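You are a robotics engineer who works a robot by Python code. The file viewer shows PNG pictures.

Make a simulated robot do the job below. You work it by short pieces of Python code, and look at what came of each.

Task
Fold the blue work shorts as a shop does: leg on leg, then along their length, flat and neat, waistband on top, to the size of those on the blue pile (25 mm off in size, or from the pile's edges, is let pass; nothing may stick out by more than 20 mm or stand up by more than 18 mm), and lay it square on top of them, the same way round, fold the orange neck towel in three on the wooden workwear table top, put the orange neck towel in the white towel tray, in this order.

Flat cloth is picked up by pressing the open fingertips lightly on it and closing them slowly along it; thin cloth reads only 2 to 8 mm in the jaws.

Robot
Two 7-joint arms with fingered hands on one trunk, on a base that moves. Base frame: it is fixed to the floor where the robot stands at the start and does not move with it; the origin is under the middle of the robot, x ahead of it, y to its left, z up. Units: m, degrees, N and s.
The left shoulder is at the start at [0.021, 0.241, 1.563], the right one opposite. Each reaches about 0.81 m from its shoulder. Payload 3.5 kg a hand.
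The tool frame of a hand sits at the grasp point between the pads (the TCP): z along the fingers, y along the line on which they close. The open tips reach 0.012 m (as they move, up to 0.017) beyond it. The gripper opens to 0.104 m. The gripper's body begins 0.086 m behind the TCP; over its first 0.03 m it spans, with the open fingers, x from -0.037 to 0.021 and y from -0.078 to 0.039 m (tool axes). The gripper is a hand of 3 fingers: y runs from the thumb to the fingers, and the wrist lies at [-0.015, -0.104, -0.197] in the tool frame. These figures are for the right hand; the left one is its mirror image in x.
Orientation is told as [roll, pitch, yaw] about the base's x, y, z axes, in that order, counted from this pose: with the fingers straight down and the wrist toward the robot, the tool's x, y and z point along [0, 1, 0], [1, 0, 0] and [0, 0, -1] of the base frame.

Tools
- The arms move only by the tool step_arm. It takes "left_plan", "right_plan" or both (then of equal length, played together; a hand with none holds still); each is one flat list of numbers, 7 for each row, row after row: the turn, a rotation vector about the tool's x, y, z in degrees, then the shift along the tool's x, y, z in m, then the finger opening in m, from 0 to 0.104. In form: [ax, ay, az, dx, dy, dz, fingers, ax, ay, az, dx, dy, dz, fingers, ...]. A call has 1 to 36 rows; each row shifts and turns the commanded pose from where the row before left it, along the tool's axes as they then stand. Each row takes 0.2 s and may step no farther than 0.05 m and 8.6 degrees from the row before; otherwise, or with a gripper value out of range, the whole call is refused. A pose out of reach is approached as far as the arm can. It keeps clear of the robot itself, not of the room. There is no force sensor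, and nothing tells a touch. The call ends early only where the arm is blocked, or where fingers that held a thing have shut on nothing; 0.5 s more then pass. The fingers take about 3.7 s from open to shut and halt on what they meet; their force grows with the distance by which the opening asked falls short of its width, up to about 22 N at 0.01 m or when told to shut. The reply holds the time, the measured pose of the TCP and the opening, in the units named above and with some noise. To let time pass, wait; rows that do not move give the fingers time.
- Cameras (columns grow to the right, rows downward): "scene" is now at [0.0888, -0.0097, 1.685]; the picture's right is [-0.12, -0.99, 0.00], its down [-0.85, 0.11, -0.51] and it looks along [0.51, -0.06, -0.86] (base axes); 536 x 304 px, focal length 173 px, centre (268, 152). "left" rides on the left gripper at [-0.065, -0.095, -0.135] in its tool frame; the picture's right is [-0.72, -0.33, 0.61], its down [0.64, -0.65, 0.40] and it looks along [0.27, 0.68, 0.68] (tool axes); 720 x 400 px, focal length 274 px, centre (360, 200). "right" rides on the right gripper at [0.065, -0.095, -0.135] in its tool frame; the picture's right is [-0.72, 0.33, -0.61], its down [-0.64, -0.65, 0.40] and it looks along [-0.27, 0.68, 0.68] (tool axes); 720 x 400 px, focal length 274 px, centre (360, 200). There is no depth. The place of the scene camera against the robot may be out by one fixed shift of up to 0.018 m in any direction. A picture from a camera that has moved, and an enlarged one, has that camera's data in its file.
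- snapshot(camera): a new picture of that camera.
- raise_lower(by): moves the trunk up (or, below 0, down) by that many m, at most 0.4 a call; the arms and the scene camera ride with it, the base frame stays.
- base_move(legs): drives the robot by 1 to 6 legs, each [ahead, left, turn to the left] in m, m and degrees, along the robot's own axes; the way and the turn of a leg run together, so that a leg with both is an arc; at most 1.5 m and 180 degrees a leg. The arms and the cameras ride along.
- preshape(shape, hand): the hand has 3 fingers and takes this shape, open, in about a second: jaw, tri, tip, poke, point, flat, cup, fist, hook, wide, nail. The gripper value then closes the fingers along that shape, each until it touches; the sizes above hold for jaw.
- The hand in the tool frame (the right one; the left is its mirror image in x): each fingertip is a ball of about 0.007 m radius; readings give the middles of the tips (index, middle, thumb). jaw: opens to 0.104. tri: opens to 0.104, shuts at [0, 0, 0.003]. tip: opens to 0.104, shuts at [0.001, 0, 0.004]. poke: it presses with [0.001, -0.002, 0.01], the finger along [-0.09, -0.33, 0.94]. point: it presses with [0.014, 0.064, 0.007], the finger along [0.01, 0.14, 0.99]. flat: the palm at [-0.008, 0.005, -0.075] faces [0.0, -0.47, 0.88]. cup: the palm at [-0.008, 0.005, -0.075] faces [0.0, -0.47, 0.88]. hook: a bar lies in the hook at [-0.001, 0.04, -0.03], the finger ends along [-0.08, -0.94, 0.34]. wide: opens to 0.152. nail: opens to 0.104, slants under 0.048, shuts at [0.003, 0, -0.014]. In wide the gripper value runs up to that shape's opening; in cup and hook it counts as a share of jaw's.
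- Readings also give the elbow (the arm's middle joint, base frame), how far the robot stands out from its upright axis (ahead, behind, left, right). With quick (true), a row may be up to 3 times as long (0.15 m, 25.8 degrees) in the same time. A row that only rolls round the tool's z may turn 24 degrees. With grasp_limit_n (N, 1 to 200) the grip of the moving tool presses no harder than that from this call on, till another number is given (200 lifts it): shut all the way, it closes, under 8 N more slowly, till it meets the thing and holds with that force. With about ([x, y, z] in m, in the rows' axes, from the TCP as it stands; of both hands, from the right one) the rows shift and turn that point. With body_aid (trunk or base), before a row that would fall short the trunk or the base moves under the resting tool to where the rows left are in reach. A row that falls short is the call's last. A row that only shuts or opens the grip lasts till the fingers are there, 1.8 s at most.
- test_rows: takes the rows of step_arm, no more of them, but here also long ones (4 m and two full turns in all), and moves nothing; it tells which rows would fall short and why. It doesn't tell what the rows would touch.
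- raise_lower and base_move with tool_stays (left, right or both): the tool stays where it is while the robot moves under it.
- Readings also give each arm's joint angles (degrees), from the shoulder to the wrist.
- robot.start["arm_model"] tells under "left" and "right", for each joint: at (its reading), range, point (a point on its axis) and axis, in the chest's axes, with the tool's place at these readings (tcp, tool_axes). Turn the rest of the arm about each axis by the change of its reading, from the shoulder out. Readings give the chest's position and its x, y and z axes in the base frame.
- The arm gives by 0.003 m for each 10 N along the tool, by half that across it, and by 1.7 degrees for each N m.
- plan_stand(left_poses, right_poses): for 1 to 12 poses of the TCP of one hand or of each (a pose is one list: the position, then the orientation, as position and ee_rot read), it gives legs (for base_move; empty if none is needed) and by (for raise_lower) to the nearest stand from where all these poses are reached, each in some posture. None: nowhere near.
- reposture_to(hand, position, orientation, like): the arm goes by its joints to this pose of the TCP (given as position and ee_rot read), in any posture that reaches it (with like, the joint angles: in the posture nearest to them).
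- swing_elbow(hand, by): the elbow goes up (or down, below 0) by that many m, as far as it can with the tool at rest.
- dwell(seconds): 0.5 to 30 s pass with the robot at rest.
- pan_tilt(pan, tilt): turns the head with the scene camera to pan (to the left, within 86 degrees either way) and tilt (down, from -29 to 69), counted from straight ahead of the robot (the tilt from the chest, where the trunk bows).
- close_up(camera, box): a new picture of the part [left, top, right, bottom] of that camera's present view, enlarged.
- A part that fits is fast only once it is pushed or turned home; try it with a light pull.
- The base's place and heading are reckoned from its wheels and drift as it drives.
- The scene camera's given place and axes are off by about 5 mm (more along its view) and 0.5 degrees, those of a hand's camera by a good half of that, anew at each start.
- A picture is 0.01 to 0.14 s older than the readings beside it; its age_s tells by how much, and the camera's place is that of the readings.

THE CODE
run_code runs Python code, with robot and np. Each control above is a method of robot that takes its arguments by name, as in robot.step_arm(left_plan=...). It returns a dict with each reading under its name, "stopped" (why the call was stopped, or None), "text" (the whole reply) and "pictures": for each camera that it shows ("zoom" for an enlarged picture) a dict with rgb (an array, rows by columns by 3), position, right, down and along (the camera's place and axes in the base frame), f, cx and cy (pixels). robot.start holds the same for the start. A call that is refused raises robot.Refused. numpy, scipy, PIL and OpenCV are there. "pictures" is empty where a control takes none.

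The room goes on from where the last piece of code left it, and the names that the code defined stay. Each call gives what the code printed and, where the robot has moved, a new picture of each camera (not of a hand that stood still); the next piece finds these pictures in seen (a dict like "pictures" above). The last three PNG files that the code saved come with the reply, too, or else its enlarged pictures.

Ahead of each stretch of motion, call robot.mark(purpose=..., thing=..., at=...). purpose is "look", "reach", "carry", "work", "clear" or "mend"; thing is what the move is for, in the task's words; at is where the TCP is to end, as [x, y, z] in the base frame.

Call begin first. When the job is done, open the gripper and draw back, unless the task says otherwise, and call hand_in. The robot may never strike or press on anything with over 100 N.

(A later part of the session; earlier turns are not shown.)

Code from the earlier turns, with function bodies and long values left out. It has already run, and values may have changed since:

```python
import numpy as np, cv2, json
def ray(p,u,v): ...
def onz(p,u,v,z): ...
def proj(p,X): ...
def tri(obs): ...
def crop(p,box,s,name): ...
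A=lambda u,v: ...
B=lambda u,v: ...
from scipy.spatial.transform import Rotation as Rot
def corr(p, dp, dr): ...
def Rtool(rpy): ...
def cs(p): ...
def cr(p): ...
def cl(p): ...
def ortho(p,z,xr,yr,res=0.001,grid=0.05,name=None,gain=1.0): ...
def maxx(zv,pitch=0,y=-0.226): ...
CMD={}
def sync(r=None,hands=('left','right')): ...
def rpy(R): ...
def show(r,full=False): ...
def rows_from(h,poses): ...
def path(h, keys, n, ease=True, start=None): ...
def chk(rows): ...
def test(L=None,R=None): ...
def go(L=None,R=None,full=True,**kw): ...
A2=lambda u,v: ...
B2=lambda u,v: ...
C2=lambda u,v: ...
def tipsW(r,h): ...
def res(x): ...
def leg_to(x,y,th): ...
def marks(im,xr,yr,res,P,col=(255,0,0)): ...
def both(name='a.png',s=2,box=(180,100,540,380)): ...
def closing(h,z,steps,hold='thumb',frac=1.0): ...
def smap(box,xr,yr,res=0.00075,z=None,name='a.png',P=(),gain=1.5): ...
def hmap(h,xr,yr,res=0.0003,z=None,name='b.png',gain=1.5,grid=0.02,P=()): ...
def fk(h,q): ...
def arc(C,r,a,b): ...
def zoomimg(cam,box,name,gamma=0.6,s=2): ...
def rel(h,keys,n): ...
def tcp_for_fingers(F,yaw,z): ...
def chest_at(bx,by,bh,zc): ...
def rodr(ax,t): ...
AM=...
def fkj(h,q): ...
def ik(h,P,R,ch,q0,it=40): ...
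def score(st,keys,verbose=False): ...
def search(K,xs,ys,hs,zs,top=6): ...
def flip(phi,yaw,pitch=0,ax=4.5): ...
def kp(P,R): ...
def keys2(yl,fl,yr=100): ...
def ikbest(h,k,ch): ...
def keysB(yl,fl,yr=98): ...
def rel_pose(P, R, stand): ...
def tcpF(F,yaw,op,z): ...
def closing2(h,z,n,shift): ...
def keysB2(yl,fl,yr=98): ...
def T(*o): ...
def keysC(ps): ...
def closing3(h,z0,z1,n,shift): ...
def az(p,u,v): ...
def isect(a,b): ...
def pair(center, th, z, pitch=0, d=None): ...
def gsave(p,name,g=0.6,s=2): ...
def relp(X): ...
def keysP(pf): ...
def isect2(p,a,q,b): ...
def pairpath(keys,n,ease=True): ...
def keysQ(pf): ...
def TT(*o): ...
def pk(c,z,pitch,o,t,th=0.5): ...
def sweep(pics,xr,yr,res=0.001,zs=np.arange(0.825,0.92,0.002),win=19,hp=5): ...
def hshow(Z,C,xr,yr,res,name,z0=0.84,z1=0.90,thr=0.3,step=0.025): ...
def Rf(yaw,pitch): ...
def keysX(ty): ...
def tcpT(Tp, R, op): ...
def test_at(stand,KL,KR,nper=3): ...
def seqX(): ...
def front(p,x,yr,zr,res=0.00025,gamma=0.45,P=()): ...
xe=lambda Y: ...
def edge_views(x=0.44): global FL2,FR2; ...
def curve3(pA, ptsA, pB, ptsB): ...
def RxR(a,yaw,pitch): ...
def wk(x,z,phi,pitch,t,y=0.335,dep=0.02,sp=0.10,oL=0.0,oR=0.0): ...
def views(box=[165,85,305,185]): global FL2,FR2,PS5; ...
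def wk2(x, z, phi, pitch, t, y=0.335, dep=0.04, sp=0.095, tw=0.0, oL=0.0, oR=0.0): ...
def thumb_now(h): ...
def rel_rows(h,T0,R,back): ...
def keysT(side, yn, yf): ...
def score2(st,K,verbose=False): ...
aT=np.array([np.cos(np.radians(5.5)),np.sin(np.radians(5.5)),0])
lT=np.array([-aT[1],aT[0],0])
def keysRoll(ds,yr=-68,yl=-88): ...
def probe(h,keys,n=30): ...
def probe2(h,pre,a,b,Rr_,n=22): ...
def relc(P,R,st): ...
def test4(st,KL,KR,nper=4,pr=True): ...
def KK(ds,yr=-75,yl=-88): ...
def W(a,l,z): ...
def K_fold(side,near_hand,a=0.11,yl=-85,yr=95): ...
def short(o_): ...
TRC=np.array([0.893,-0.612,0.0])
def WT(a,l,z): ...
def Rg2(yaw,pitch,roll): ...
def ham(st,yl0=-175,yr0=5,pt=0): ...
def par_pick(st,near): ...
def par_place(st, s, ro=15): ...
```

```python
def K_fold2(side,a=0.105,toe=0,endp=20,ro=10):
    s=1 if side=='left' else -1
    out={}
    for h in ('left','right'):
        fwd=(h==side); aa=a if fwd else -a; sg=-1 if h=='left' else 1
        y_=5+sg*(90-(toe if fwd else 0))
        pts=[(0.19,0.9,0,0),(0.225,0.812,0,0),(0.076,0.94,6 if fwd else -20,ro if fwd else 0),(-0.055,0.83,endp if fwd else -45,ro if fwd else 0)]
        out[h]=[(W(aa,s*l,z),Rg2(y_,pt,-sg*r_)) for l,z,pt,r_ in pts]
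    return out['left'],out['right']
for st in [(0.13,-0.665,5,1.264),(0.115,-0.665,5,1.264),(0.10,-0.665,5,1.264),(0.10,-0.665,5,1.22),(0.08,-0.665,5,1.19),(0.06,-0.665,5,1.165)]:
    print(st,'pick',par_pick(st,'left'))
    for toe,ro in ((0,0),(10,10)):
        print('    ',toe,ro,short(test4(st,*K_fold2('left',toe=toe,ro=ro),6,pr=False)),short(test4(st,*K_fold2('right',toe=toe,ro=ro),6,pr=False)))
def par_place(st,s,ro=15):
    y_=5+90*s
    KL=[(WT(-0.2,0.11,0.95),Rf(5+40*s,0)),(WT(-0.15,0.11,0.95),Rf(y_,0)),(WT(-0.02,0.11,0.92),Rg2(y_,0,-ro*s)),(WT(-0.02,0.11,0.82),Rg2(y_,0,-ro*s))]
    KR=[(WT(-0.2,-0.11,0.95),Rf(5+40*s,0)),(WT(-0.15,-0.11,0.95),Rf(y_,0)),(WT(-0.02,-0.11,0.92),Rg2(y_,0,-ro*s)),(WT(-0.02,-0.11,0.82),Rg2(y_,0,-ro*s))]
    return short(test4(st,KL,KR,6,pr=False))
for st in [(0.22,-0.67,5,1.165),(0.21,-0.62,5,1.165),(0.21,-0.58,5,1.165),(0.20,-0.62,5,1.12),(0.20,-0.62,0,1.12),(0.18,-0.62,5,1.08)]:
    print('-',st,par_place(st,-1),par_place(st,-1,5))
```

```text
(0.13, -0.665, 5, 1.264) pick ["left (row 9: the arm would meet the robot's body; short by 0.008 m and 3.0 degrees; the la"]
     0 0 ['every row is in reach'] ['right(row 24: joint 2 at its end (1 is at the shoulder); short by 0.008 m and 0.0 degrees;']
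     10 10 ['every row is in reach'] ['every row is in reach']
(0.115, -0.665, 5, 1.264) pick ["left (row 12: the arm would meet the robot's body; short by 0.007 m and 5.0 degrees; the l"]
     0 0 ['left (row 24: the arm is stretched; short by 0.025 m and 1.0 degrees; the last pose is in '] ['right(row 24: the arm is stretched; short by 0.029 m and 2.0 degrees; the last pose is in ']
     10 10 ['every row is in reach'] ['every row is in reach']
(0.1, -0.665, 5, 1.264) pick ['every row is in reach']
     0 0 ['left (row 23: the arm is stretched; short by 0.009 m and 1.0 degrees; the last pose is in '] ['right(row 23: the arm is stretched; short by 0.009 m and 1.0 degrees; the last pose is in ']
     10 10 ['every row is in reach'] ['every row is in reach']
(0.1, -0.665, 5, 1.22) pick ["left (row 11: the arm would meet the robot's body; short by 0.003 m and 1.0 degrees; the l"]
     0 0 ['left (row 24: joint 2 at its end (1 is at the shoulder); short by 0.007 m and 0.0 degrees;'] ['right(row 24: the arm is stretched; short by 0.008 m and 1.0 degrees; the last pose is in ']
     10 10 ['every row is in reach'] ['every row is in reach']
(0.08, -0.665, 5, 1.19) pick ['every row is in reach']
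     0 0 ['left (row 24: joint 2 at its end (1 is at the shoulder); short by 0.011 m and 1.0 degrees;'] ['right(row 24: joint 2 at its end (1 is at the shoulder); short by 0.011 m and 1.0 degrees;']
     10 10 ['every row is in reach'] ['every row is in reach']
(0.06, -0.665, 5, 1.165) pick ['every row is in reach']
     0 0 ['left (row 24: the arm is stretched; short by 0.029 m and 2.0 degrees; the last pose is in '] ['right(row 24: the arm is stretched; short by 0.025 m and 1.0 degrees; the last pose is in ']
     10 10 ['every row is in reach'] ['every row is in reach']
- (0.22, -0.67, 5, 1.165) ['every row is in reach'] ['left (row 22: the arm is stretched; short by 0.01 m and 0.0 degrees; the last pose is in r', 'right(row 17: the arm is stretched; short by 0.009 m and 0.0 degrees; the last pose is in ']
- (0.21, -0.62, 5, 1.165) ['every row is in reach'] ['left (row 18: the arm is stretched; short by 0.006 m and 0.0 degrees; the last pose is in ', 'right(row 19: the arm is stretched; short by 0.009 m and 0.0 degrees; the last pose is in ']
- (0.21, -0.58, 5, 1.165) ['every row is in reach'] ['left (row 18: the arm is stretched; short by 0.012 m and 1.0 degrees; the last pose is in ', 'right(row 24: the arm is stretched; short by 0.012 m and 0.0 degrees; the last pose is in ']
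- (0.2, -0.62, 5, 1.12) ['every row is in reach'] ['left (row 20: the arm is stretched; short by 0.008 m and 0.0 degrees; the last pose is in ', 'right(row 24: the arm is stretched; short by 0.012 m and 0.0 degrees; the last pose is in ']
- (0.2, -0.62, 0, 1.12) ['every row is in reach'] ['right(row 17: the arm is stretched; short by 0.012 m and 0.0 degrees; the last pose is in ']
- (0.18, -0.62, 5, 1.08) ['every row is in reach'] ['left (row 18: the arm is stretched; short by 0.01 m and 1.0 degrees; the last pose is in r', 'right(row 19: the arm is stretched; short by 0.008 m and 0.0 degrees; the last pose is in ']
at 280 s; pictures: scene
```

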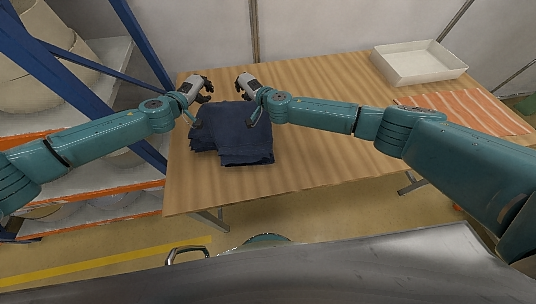

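```python
lg=leg_to(0.10,-0.665,5.0); print(lg)
robot.mark(purpose='reach',thing='orange neck towel',at=[0.62,-0.39,0.815])
r=robot.base_move(legs=[lg]); show(r); sync(r)
pS=cs(robot.snapshot(camera='scene')['pictures']['scene']); gsave(pS,'a.png',0.8,2)
```

```text
[0.05824767169299493, -0.923630581821221, 3.5]
t 284.8 stopped None
  left [0.7367, -0.4878, 0.9407] [0.1, -36.9, -18.2] open 0.0115 elbow [0.336, -0.251, 1.122] q [61.2, 36.9, -82.1, 83.1, -21.0, -23.3, 92.1]
  right [0.7396, -0.6028, 0.9385] [0.1, -39.0, 31.9] open 0.0074 elbow [0.431, -0.954, 1.097] q [59.9, 18.7, -82.1, 75.6, -23.3, -30.7, 89.2]
  base [0.1086, -0.6736, 5.5] out [0.68, 0.24, 0.47, 0.38] chest [0.1385, -0.6713, 1.2641] [0.9918, 0.0954, -0.0855] travel [-0.358, 0.396]
at 285 s; pictures: scene, right, left, a.png
```

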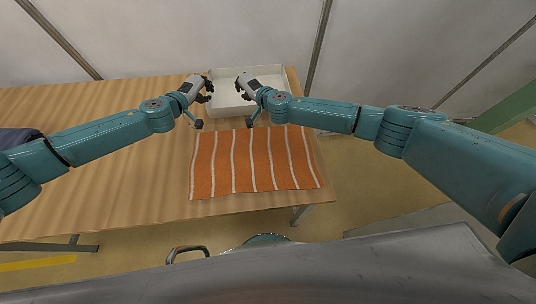

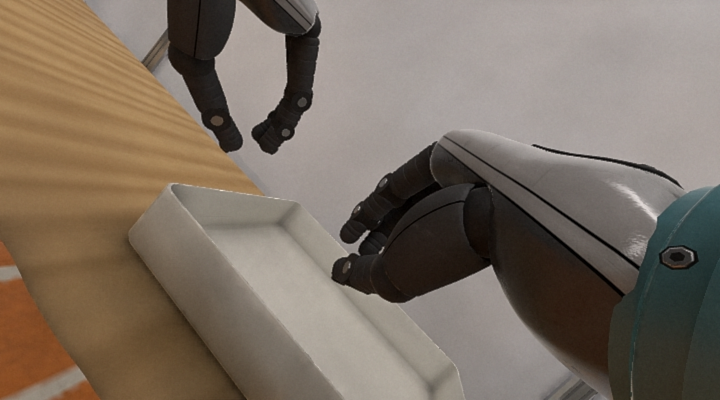

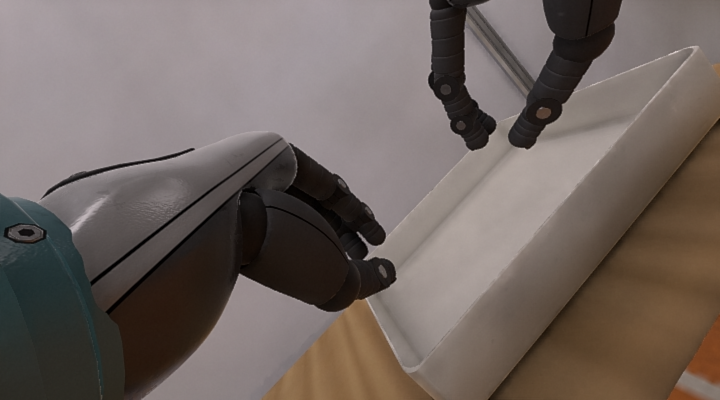

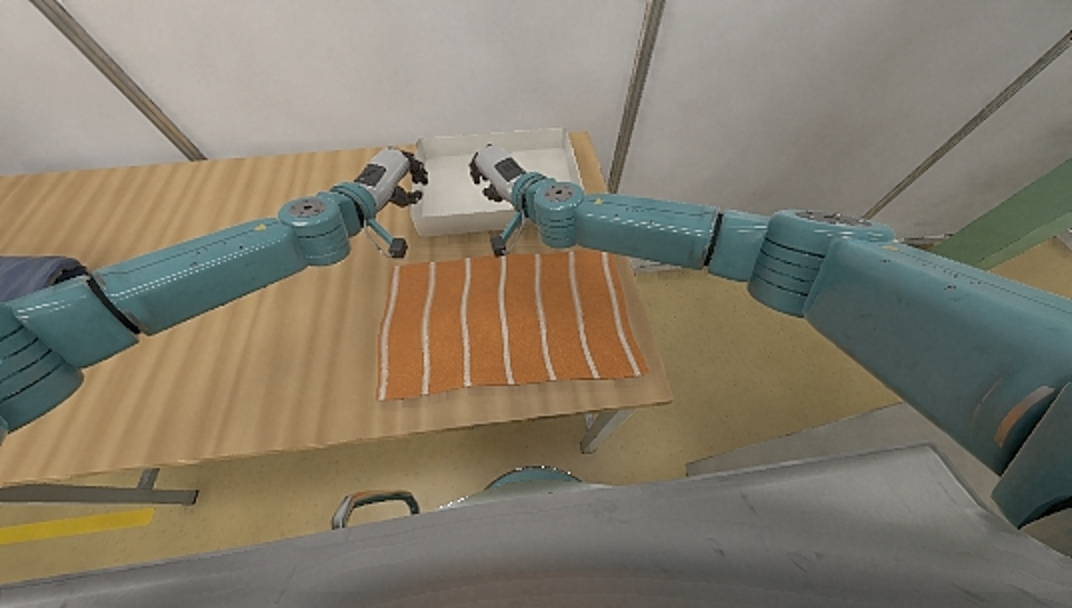

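```python
pT=smap([175,110,335,215],(0.33,0.75),(-0.92,-0.34),0.0005,0.805,'a.png',gain=1.2); pT=cs(pT)
pTr=cs(zoomimg('scene',[195,52,305,128],'b.png',1.0))
gsave(pT,'c.png',0.9,2)
print(pT['rgb'].shape,pTr['rgb'].shape)
```

```text
(304, 536, 3) (304, 536, 3)
at 285 s; pictures: a.png, b.png, c.png
```

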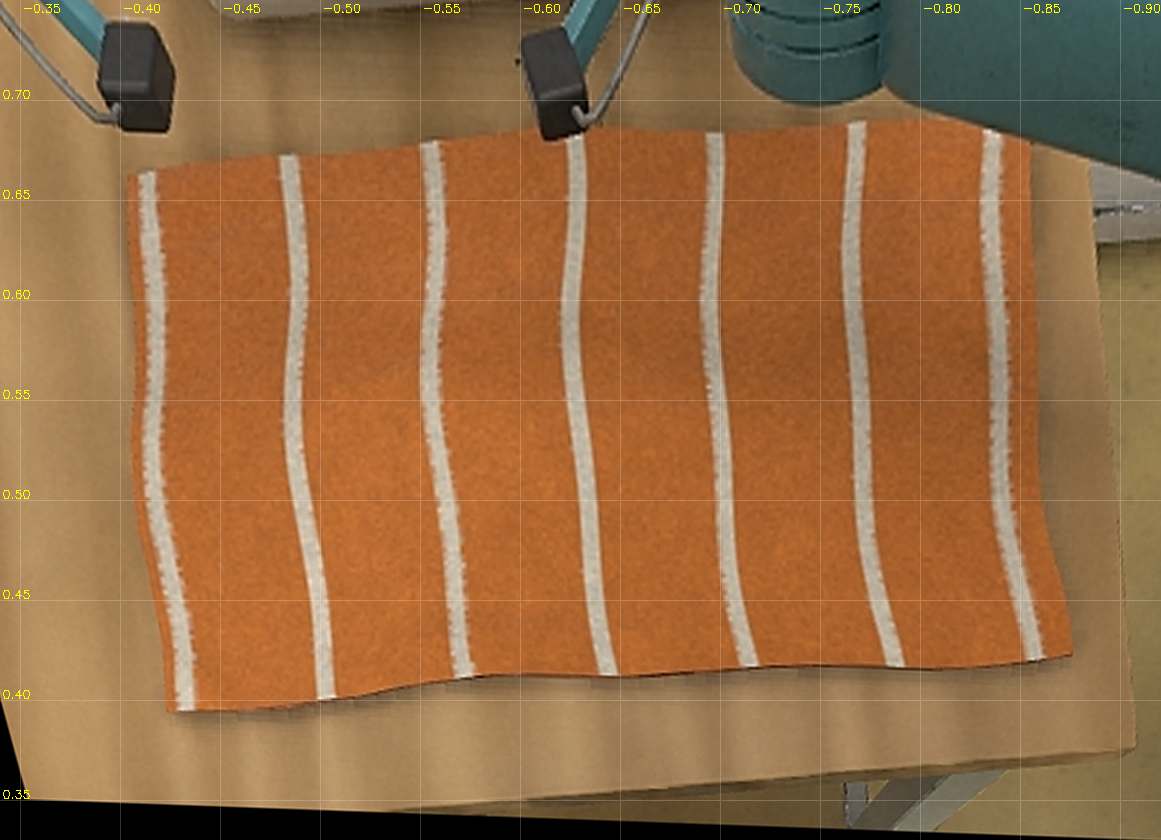

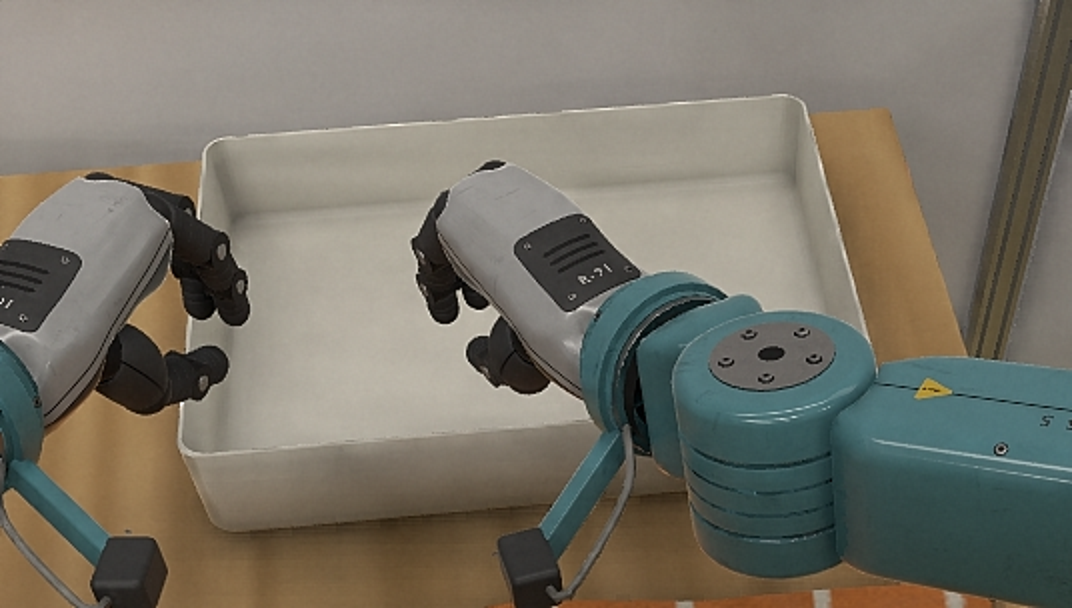

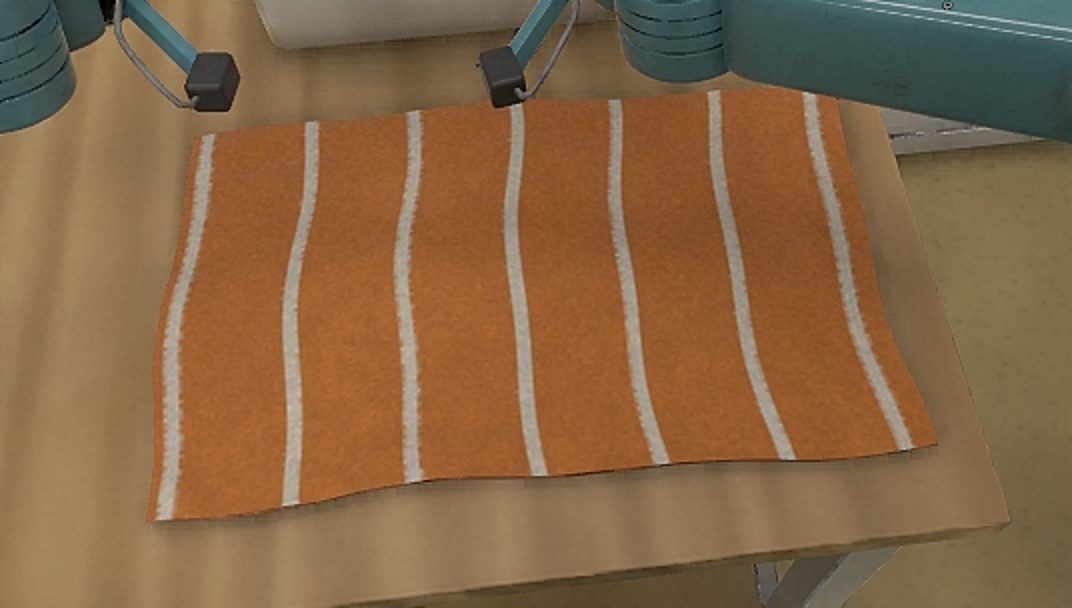

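```python
a4=np.radians(4.0); aT=np.array([np.cos(a4),np.sin(a4),0]); lT=np.array([-np.sin(a4),np.cos(a4),0]); TC=np.array([0.5414,-0.640,0])
def AL(P): P=np.array(list(P[:2])+[0])-TC; return np.round([P@aT,P@lT],4)
print([AL(c) for c in [(0.6615,-0.404),(0.394,-0.424),(0.4225,-0.8765),(0.6875,-0.855)]], AL((0.635,-0.405)),AL((0.422,-0.421)))
print('tray rim',[onz(pTr,u/2,v/2,0.852).round(3) for u,v in [(178,457),(204,141),(803,95),(860,340),(580,420)]])
OPS=0.04
YL,YR=-84,94
PLs=W(0.108,0.228-0.0095,0.838); PRs=W(-0.105,0.227-0.0095,0.838)
n=17
L=path('left',[(W(0.15,0.20,0.92),Rf(-50,-18),0.03),(PLs,Rf(YL,0),OPS)],n)
R=path('right',[(W(0.04,0.06,0.935),Rf(62,-22),0.025),(W(-0.085,0.18,0.895),Rf(88,-6),OPS),(PRs,Rf(YR,0),OPS)],n)
test(L,R)
```

```text
[array([0.1363, 0.227 ]), array([-0.132 ,  0.2258]), array([-0.1351, -0.2276]), array([ 0.1307, -0.2247])] [0.1098 0.2279] [-0.1038  0.2268]
tray rim [array([ 0.749, -0.443,  0.852]), array([ 1.008, -0.42 ,  0.852]), array([ 1.039, -0.784,  0.852]), array([ 0.821, -0.797,  0.852]), array([ 0.767, -0.646,  0.852])]
L (17, np.float64(5.75), np.float64(0.0131))
R (17, np.float64(5.91), np.float64(0.0372))
every row is in reach
left fingertips at the last pose, as now bent (base frame): [[0.628, -0.426, 0.834], [0.645, -0.425, 0.834], [0.632, -0.401, 0.836]]
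right fingertips at the last pose, as now bent (base frame): [[0.415, -0.419, 0.834], [0.432, -0.418, 0.834], [0.423, -0.444, 0.835]]
at 285 s; pictures: scene
```

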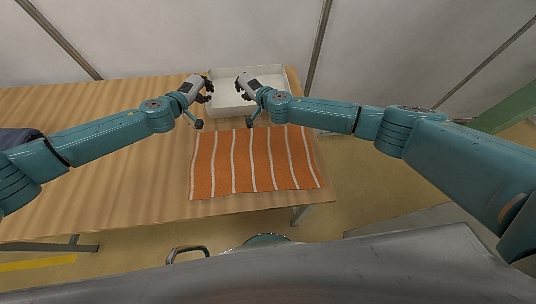

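```python
robot.mark(purpose='reach',thing='orange neck towel',at=[round(float(v),3) for v in W(-0.105,0.21,0.812)])
r=go(L,R)
hmap('left',(0.56,0.70),(-0.48,-0.35),0.0003,0.805,'a.png',1.3)
hmap('right',(0.36,0.50),(-0.49,-0.36),0.0003,0.805,'b.png',1.3)
print(tipsW(r,'left').round(4),tipsW(r,'right').round(4))
```

```text
t 288.8 stopped None
  left [0.6338, -0.4142, 0.8384] [0.0, -0.2, -83.8] open 0.0384 elbow [0.399, -0.305, 1.182] q [81.9, 23.6, -124.6, 40.1, -19.8, 55.8, 76.8]
     tips [[-0.0059, 0.0277, 0.0043], [0.0111, 0.0269, 0.0036], [-0.0006, -0.028, 0.0029]] cmd [ 0.6339 -0.4145  0.838 ]
  right [0.4214, -0.4307, 0.8378] [0.0, 0.2, 94.0] open 0.0374 elbow [0.435, -0.752, 1.21] q [88.1, -22.0, -133.1, 68.8, 96.7, -13.3, 4.0]
     tips [[0.0076, 0.0265, 0.0035], [-0.011, 0.0279, 0.004], [-0.0004, -0.0283, 0.0035]] cmd [ 0.4215 -0.4304  0.838 ]
  base [0.1086, -0.6738, 5.5] out [0.61, 0.24, 0.41, 0.31] chest [0.1385, -0.6711, 1.264] [0.9918, 0.0954, -0.0855] travel [-0.358, 0.396]
[[ 0.6309 -0.4424  0.8342]
 [ 0.6477 -0.4398  0.8349]
 [ 0.6302 -0.3864  0.8354]] [[ 0.412  -0.4048  0.8342]
 [ 0.4304 -0.4021  0.8337]
 [ 0.4238 -0.4589  0.8344]]
at 289 s; pictures: scene, right, left, a.png, b.png
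```

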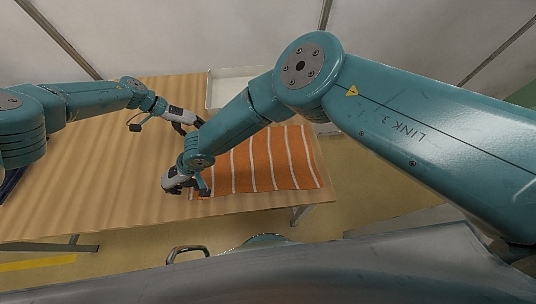

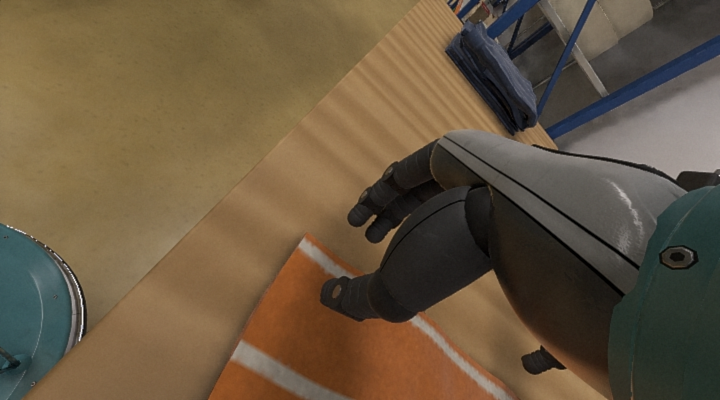

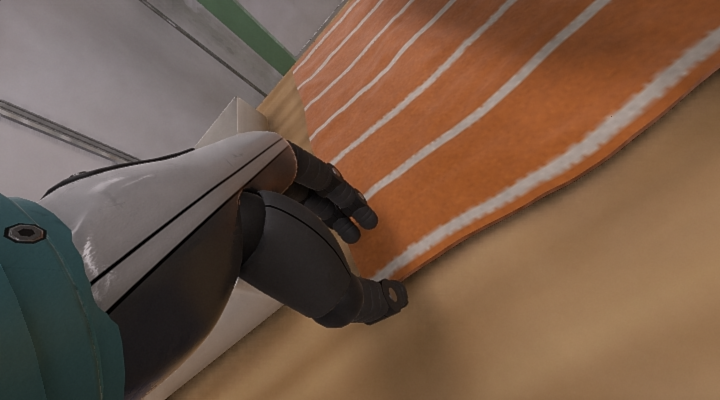

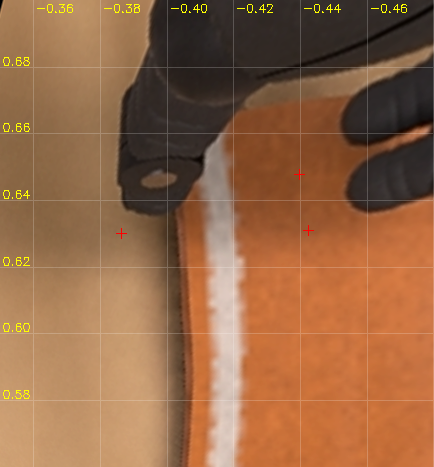

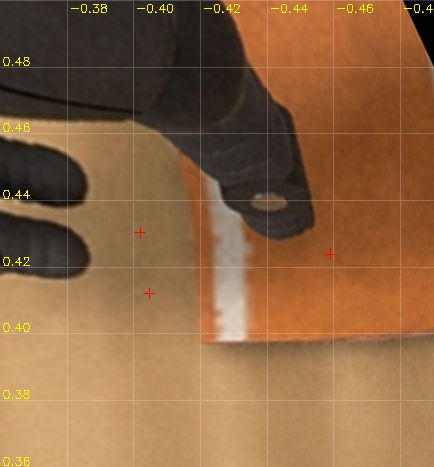

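```python
def scoop(h,z,shift,nd=4,nc=8,z1=None):
    P,R,o=CMD[h]; Q=P.copy(); Q[2]=z
    A_=path(h,[(Q,R,o)],nd)
    old=CMD[h]; CMD[h]=list(A_[-1]); B_=closing3(h,z,z1 or z,nc,shift); CMD[h]=old
    return A_+B_
L=scoop('left',0.8125,-0.02); R=scoop('right',0.8125,0.02)
test(L,R)
robot.mark(purpose='reach',thing='orange neck towel',at=[round(float(v),3) for v in R[-1][0]])
r=go(L,R)
both('a.png',2,(240,150,480,340))
```

```text
L (14, np.float64(0.0), np.float64(0.0078))
R (14, np.float64(0.0), np.float64(0.0078))
every row is in reach
left fingertips at the last pose, as now bent (base frame): [[0.632, -0.461, 0.808], [0.649, -0.46, 0.809], [0.632, -0.406, 0.81]]
right fingertips at the last pose, as now bent (base frame): [[0.414, -0.424, 0.809], [0.432, -0.423, 0.809], [0.425, -0.478, 0.81]]
t 292.0 stopped None
  left [0.6363, -0.435, 0.8146] [0.1, 0.0, -83.8] open 0.0 elbow [0.403, -0.33, 1.159] q [77.6, 18.6, -123.7, 33.1, -19.2, 56.1, 75.7]
     tips [[-0.0068, 0.0041, 0.0047], [0.0102, 0.0053, 0.0041], [0.0003, -0.0105, 0.0037]] cmd [ 0.636  -0.4344  0.8125]
  right [0.423, -0.4505, 0.8145] [-0.2, 0.1, 94.0] open 0.0 elbow [0.438, -0.801, 1.142] q [73.1, -11.1, -115.8, 69.8, 74.2, -26.7, 1.5]
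     tips [[0.0058, 0.003, 0.0044], [-0.0136, 0.0033, 0.0037], [-0.0003, -0.0099, 0.0024]] cmd [ 0.4229 -0.4503  0.8125]
  base [0.1087, -0.6738, 5.5] out [0.61, 0.24, 0.38, 0.3] chest [0.1382, -0.6717, 1.2637] [0.9918, 0.0954, -0.0853] travel [-0.358, 0.396]
at 292 s; pictures: scene, right, left, a.png
```

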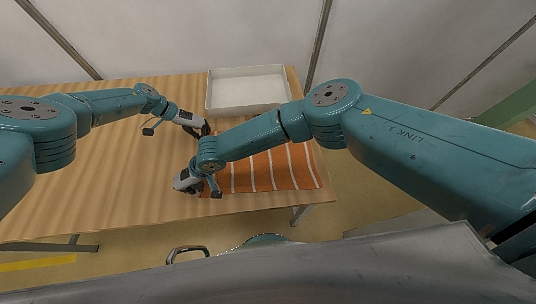

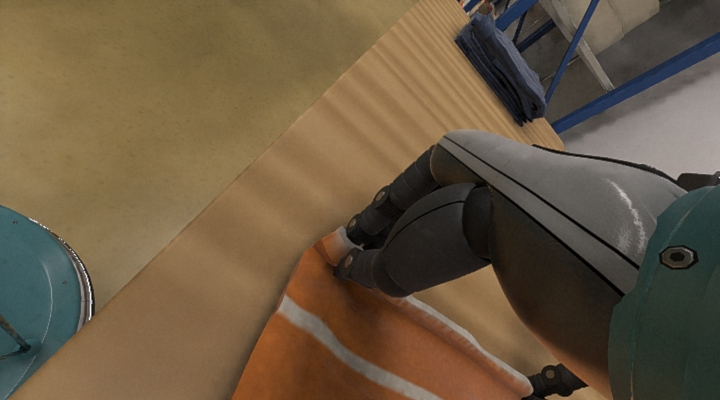

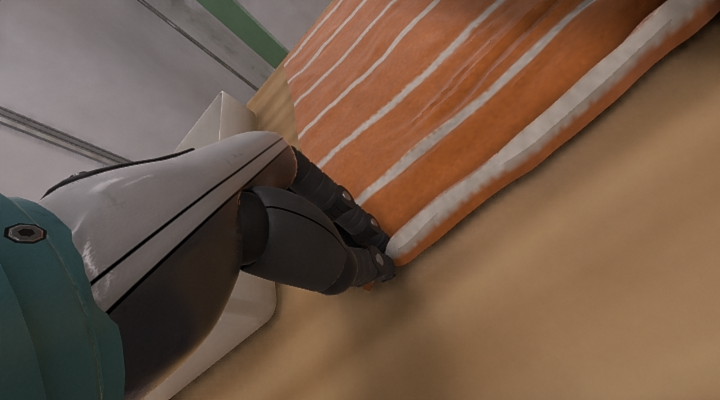

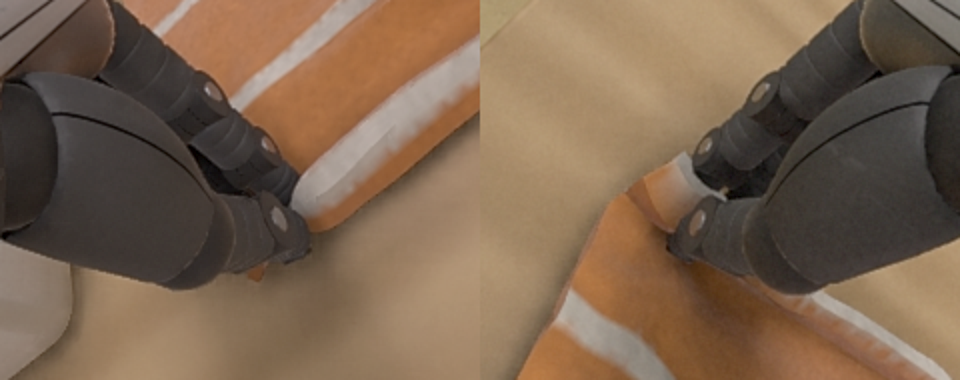

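```python
zoomimg('left',[320,210,440,300],'a.png',0.6); zoomimg('right',[290,205,410,300],'b.png',0.6)
pz=smap([175,110,335,215],(0.33,0.75),(-0.92,-0.34),0.0005,0.805,'c.png',gain=1.2)
```

```text
at 292 s; pictures: a.png, b.png, c.png
```

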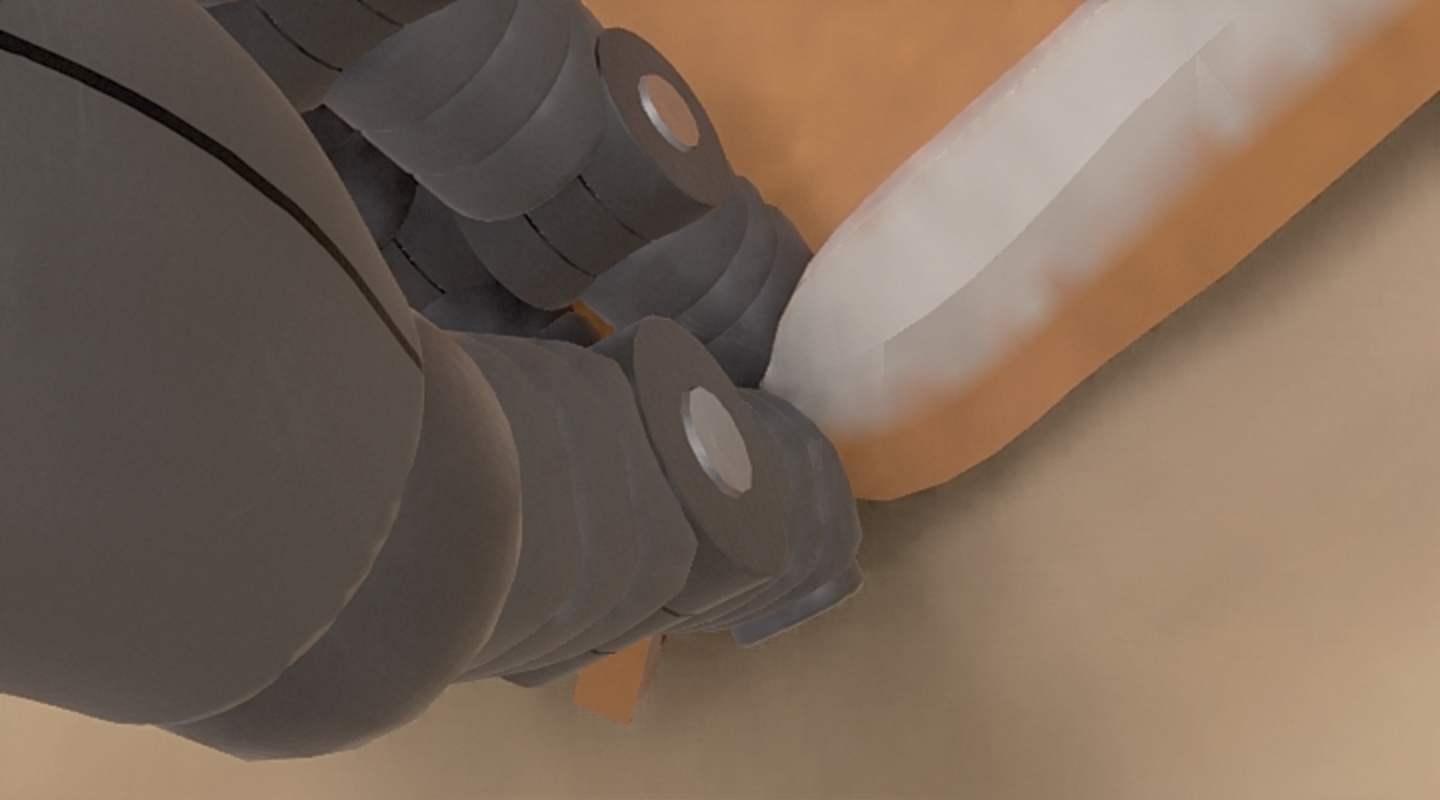

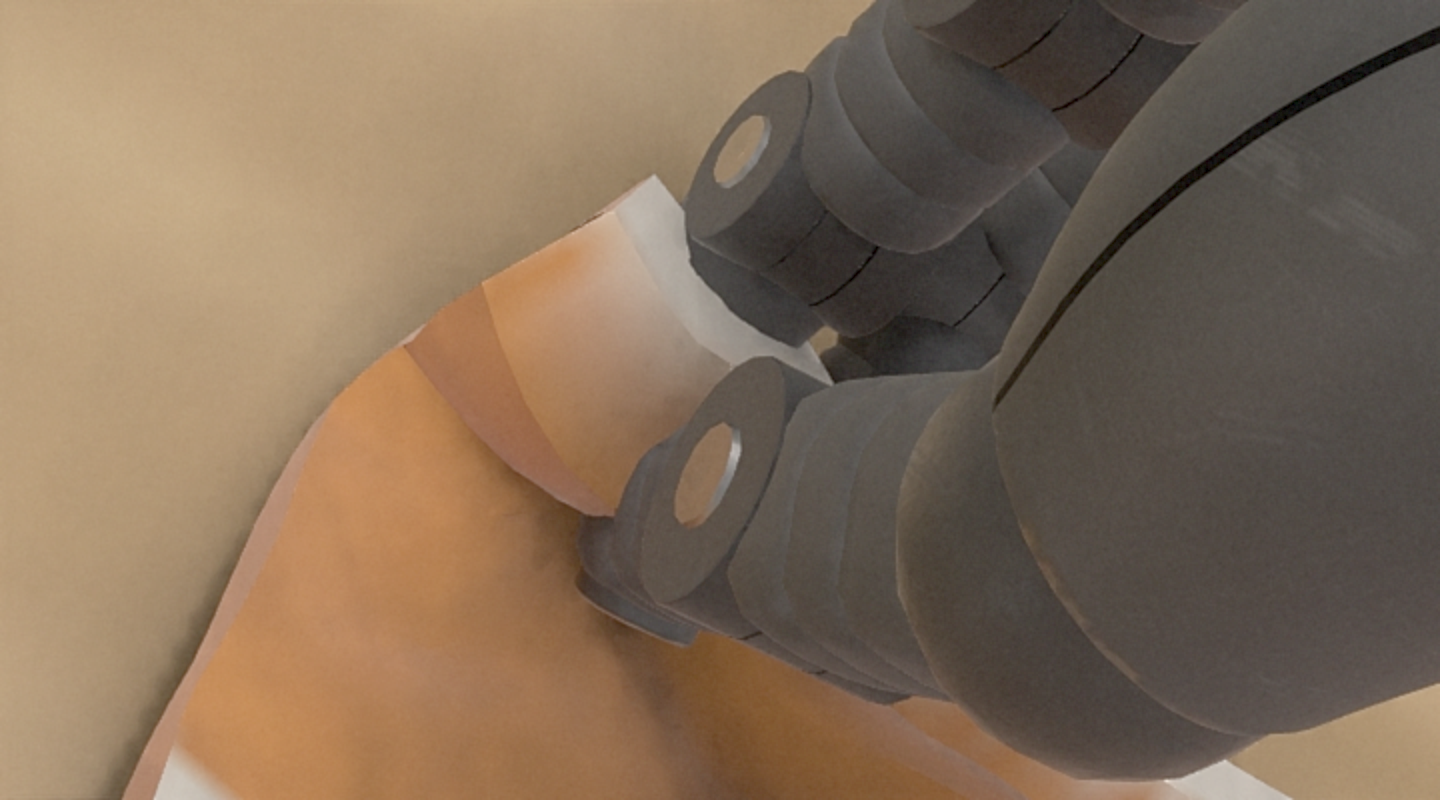

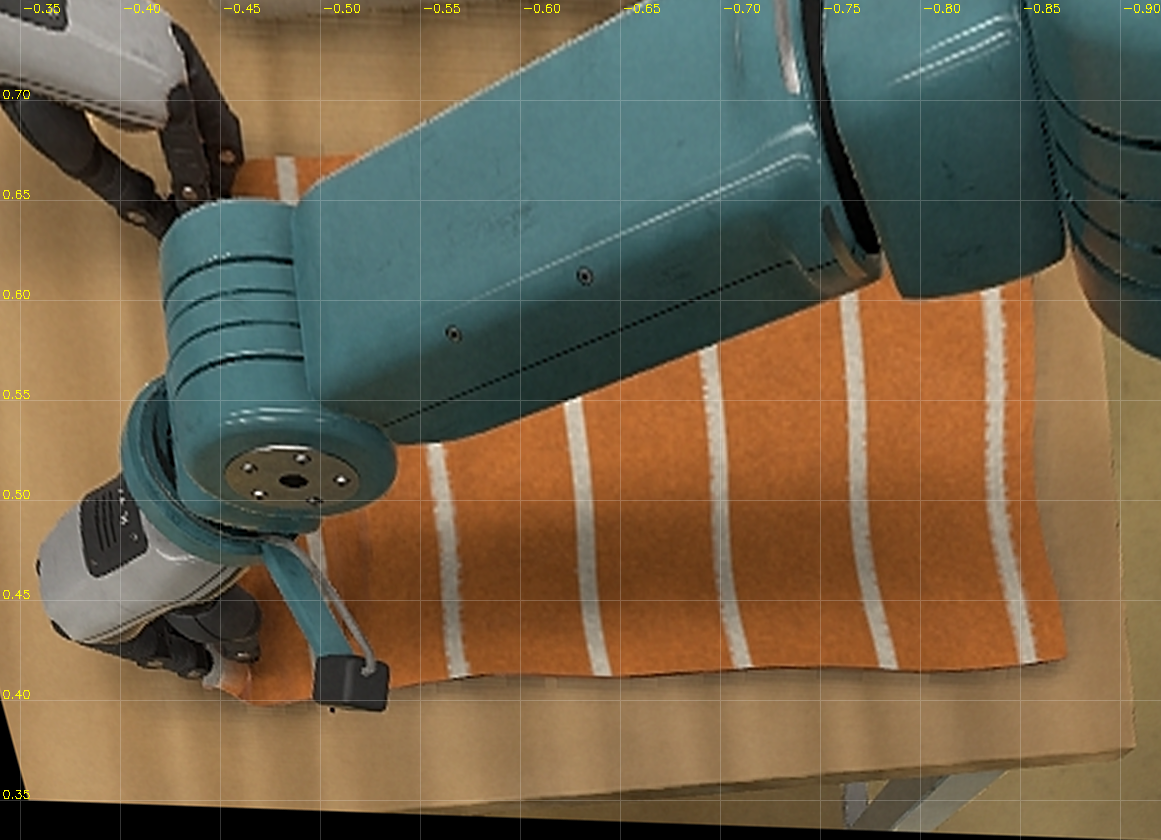

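```python
aL,lL0=AL(CMD['left'][0]); aR,lR0=AL(CMD['right'][0]); print(aL,lL0,aR,lR0)
L=path('left',[(W(aL,0.175,0.855),Rf(-83,2),0.0)],5); R=path('right',[(W(aR,0.175,0.855),Rf(YR,-5),0.0)],5)
for toe,ro in ((0,0),(4,6),(8,10)):
    L2=path('left',[(W(aL,0.085,0.908),Rg2(-84+toe/2,6,ro/2),0.0),(W(aL,0.02,0.875),Rg2(-84+toe,14,ro),0.0),(W(aL,-0.023,0.829),Rg2(-84+toe,20,ro),0.0)],16,start=L[-1])
    R2=path('right',[(W(aR,0.085,0.908),Rf(YR,-20),0.0),(W(aR,0.02,0.875),Rf(YR,-36),0.0),(W(aR,-0.030,0.829),Rf(YR,-45),0.0)],16,start=R[-1])
    test(L+L2,R+R2)
robot.mark(purpose='work',thing='orange neck towel',at=[round(float(v),3) for v in W(aR,-0.03,0.829)])
r=go(L,R)
both('a.png',2,(240,150,480,340))
```

```text
0.1087 0.1985 -0.105 0.1975
L (21, np.float64(2.16), np.float64(0.0206))
R (21, np.float64(3.76), np.float64(0.0177))
left hand would fall short: row 19, 20, 21 (row 19: the arm is stretched; short by 0.009 m and 1.0 degrees; the last pose is in reach with the trunk moved by -0.15 m; with body_aid the robot looks for a place from which the rows are in reach)
left fingertips at the last pose, as now bent (base frame): [[0.645, -0.659, 0.823], [0.661, -0.656, 0.824], [0.65, -0.645, 0.828]]
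right fingertips at the last pose, as now bent (base frame): [[0.432, -0.673, 0.828], [0.448, -0.671, 0.828], [0.439, -0.682, 0.82]]
L (21, np.float64(2.4), np.float64(0.0206))
R (21, np.float64(3.76), np.float64(0.0177))
every row is in reach
left fingertips at the last pose, as now bent (base frame): [[0.646, -0.659, 0.822], [0.662, -0.655, 0.825], [0.649, -0.645, 0.828]]
right fingertips at the last pose, as now bent (base frame): [[0.432, -0.673, 0.828], [0.448, -0.671, 0.828], [0.439, -0.682, 0.82]]
L (21, np.float64(2.87), np.float64(0.0206))
R (21, np.float64(3.76), np.float64(0.0177))
every row is in reach
left fingertips at the last pose, as now bent (base frame): [[0.647, -0.659, 0.822], [0.662, -0.655, 0.826], [0.649, -0.645, 0.828]]
right fingertips at the last pose, as now bent (base frame): [[0.432, -0.673, 0.828], [0.448, -0.671, 0.828], [0.439, -0.682, 0.82]]
t 294.4 stopped None
  left [0.6375, -0.4577, 0.855] [0.1, 2.0, -82.8] open 0.0 elbow [0.407, -0.31, 1.203] q [86.0, 22.4, -124.7, 49.8, -26.2, 48.4, 87.9]
     tips [[-0.0069, 0.0043, 0.0037], [0.0122, 0.0028, 0.0028], [0.0008, -0.0041, 0.0013]] cmd [ 0.6376 -0.4578  0.855 ]
  right [0.4248, -0.4733, 0.8553] [0.0, -5.0, 94.0] open 0.0 elbow [0.452, -0.857, 1.138] q [71.9, 0.3, -106.8, 84.4, 64.1, -30.3, 5.0]
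     tips [[0.0058, 0.003, 0.0044], [-0.0105, 0.0032, 0.0046], [-0.0003, -0.0099, 0.0024]] cmd [ 0.4244 -0.4728  0.855 ]
  base [0.1086, -0.6738, 5.5] out [0.6, 0.24, 0.41, 0.3] chest [0.1384, -0.6713, 1.265] [0.9918, 0.0954, -0.085] travel [-0.358, 0.396]
at 294 s; pictures: scene, right, left, a.png
```

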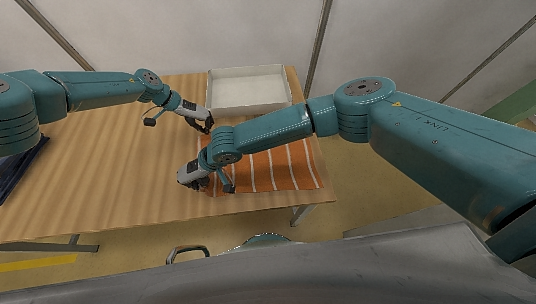

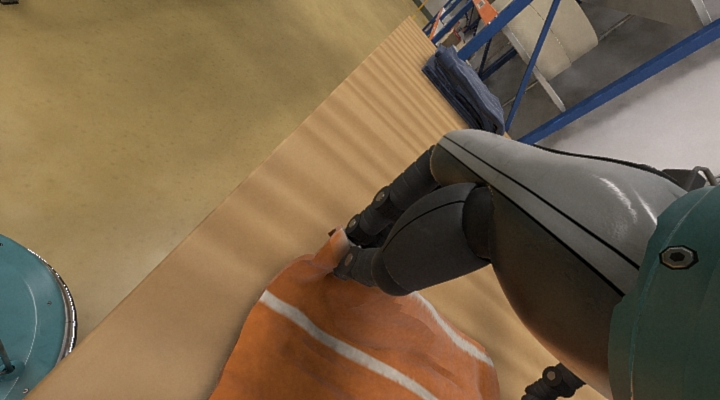

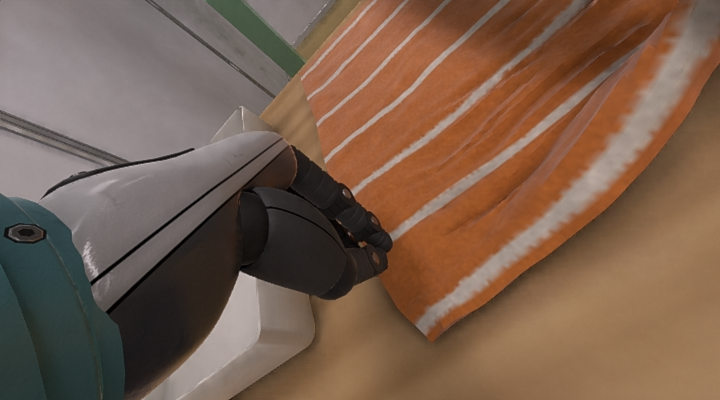

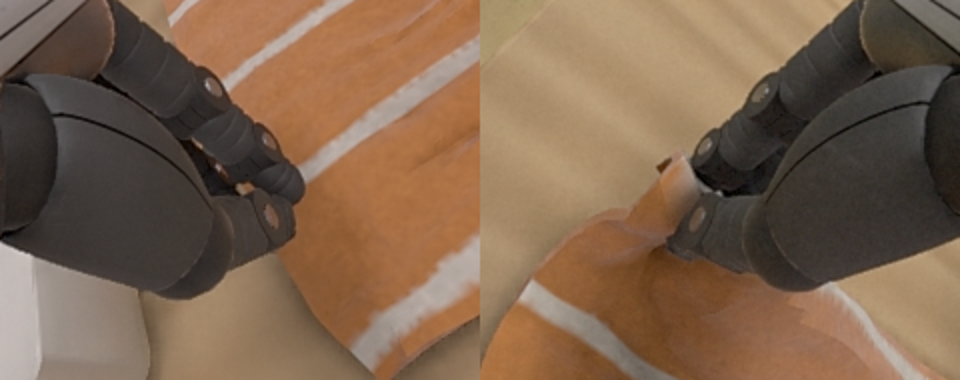

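```python
pl_=hmap('left',(0.48,0.70),(-0.54,-0.34),0.0003,0.8055,'a.png',1.3)
gsave(pl_,'b.png',0.7,2)
```

```text
at 294 s; pictures: a.png, b.png
```

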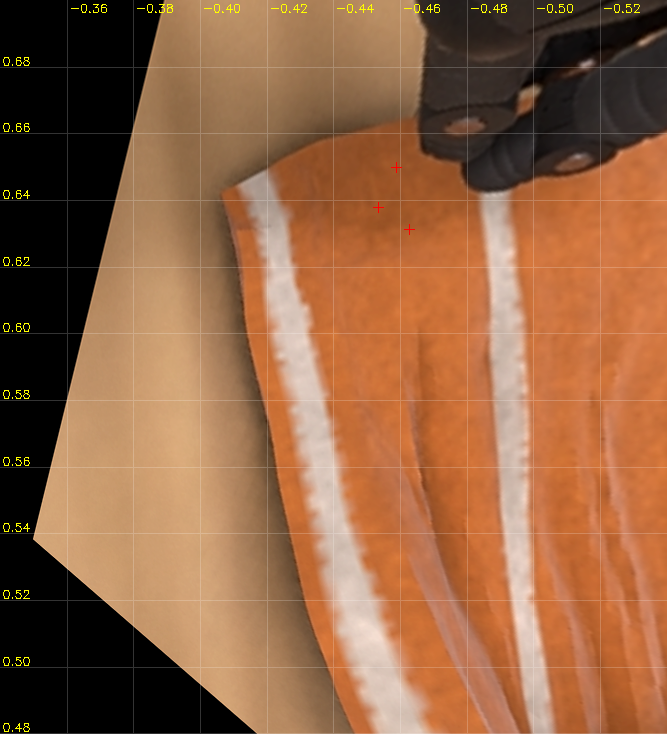

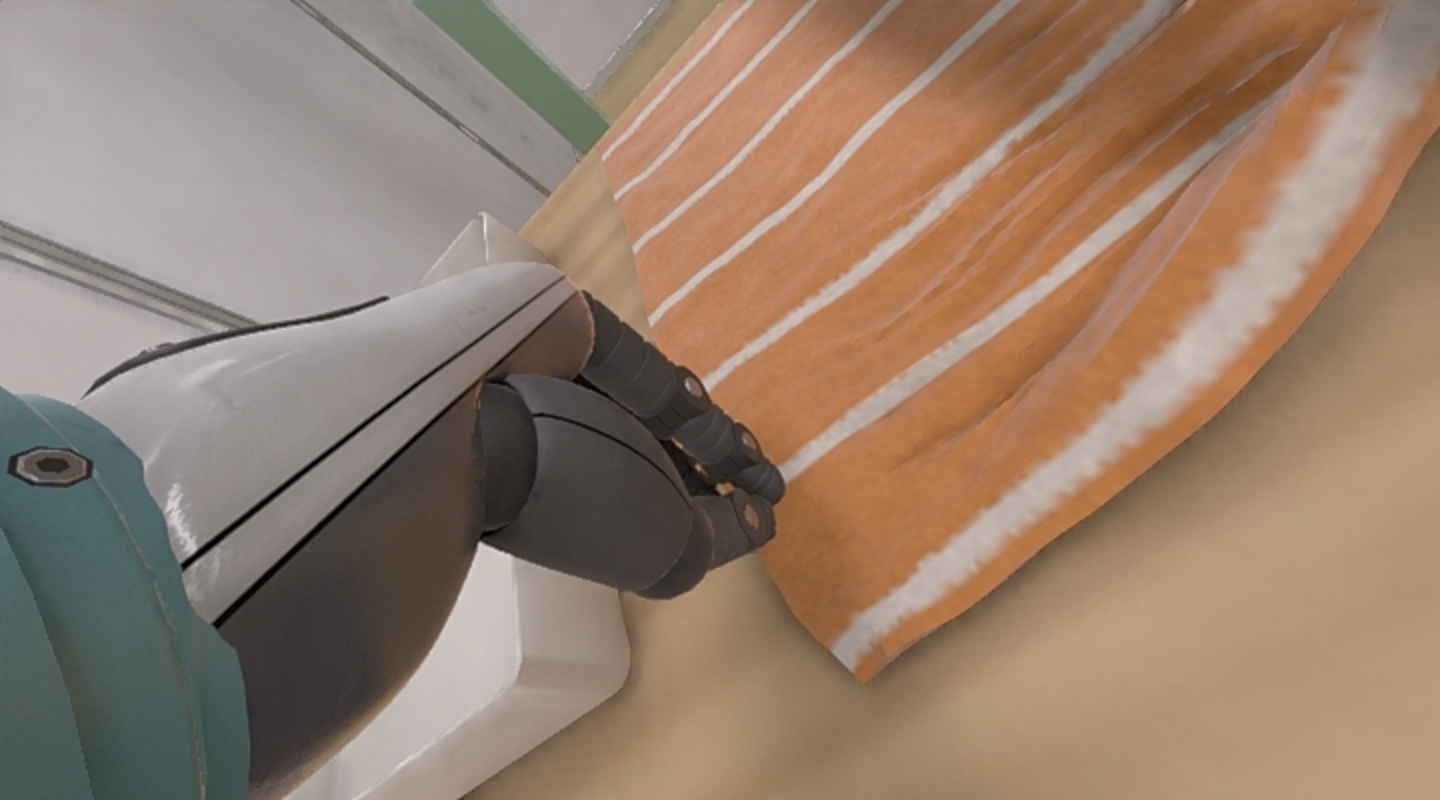

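```python
Rg_=Rf(-79,-3); Pg=np.array([0.6268,-0.434,0.8115])
L=path('left',[(Pg+[0,0,0.024],Rg_,0.058,10),(Pg,Rg_,0.058,4)],14,False)
old=CMD['left']; CMD['left']=list(L[-1]); L+=closing3('left',0.8115,0.8115,11,-0.028); CMD['left']=old
test(L)
robot.mark(purpose='mend',thing='orange neck towel',at=[round(float(v),3) for v in L[-1][0]])
r=go(L)
zoomimg('left',[300,190,460,310],'a.png',0.6)
```

```text
L (27, np.float64(0.64), np.float64(0.0072))
every row is in reach
left fingertips at the last pose, as now bent (base frame): [[0.625, -0.467, 0.808], [0.644, -0.461, 0.809], [0.632, -0.456, 0.811]]
t 300.0 stopped None
  left [0.6321, -0.4602, 0.8133] [0.0, -2.8, -78.9] open 0.0106 elbow [0.396, -0.313, 1.163] q [77.3, 22.3, -119.0, 43.4, -22.7, 47.3, 81.7]
     tips [[-0.0081, 0.0118, 0.0035], [0.0108, 0.0107, 0.0016], [-0.0024, -0.0057, 0.0007]] cmd [ 0.6321 -0.4615  0.8115]
  right [0.4244, -0.4732, 0.8553] [0.0, -5.0, 94.0] open 0.0 elbow [0.452, -0.856, 1.138] q [71.8, 0.3, -106.8, 84.4, 64.0, -30.4, 5.1]
     tips [[0.0058, 0.003, 0.0044], [-0.0105, 0.0032, 0.0046], [-0.0003, -0.0099, 0.0024]] cmd [ 0.4244 -0.4728  0.855 ]
  base [0.1086, -0.6738, 5.5] out [0.59, 0.24, 0.4, 0.3] chest [0.1382, -0.6713, 1.265] [0.9918, 0.0954, -0.0848] travel [-0.358, 0.396]
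at 300 s; pictures: scene, left, a.png
```

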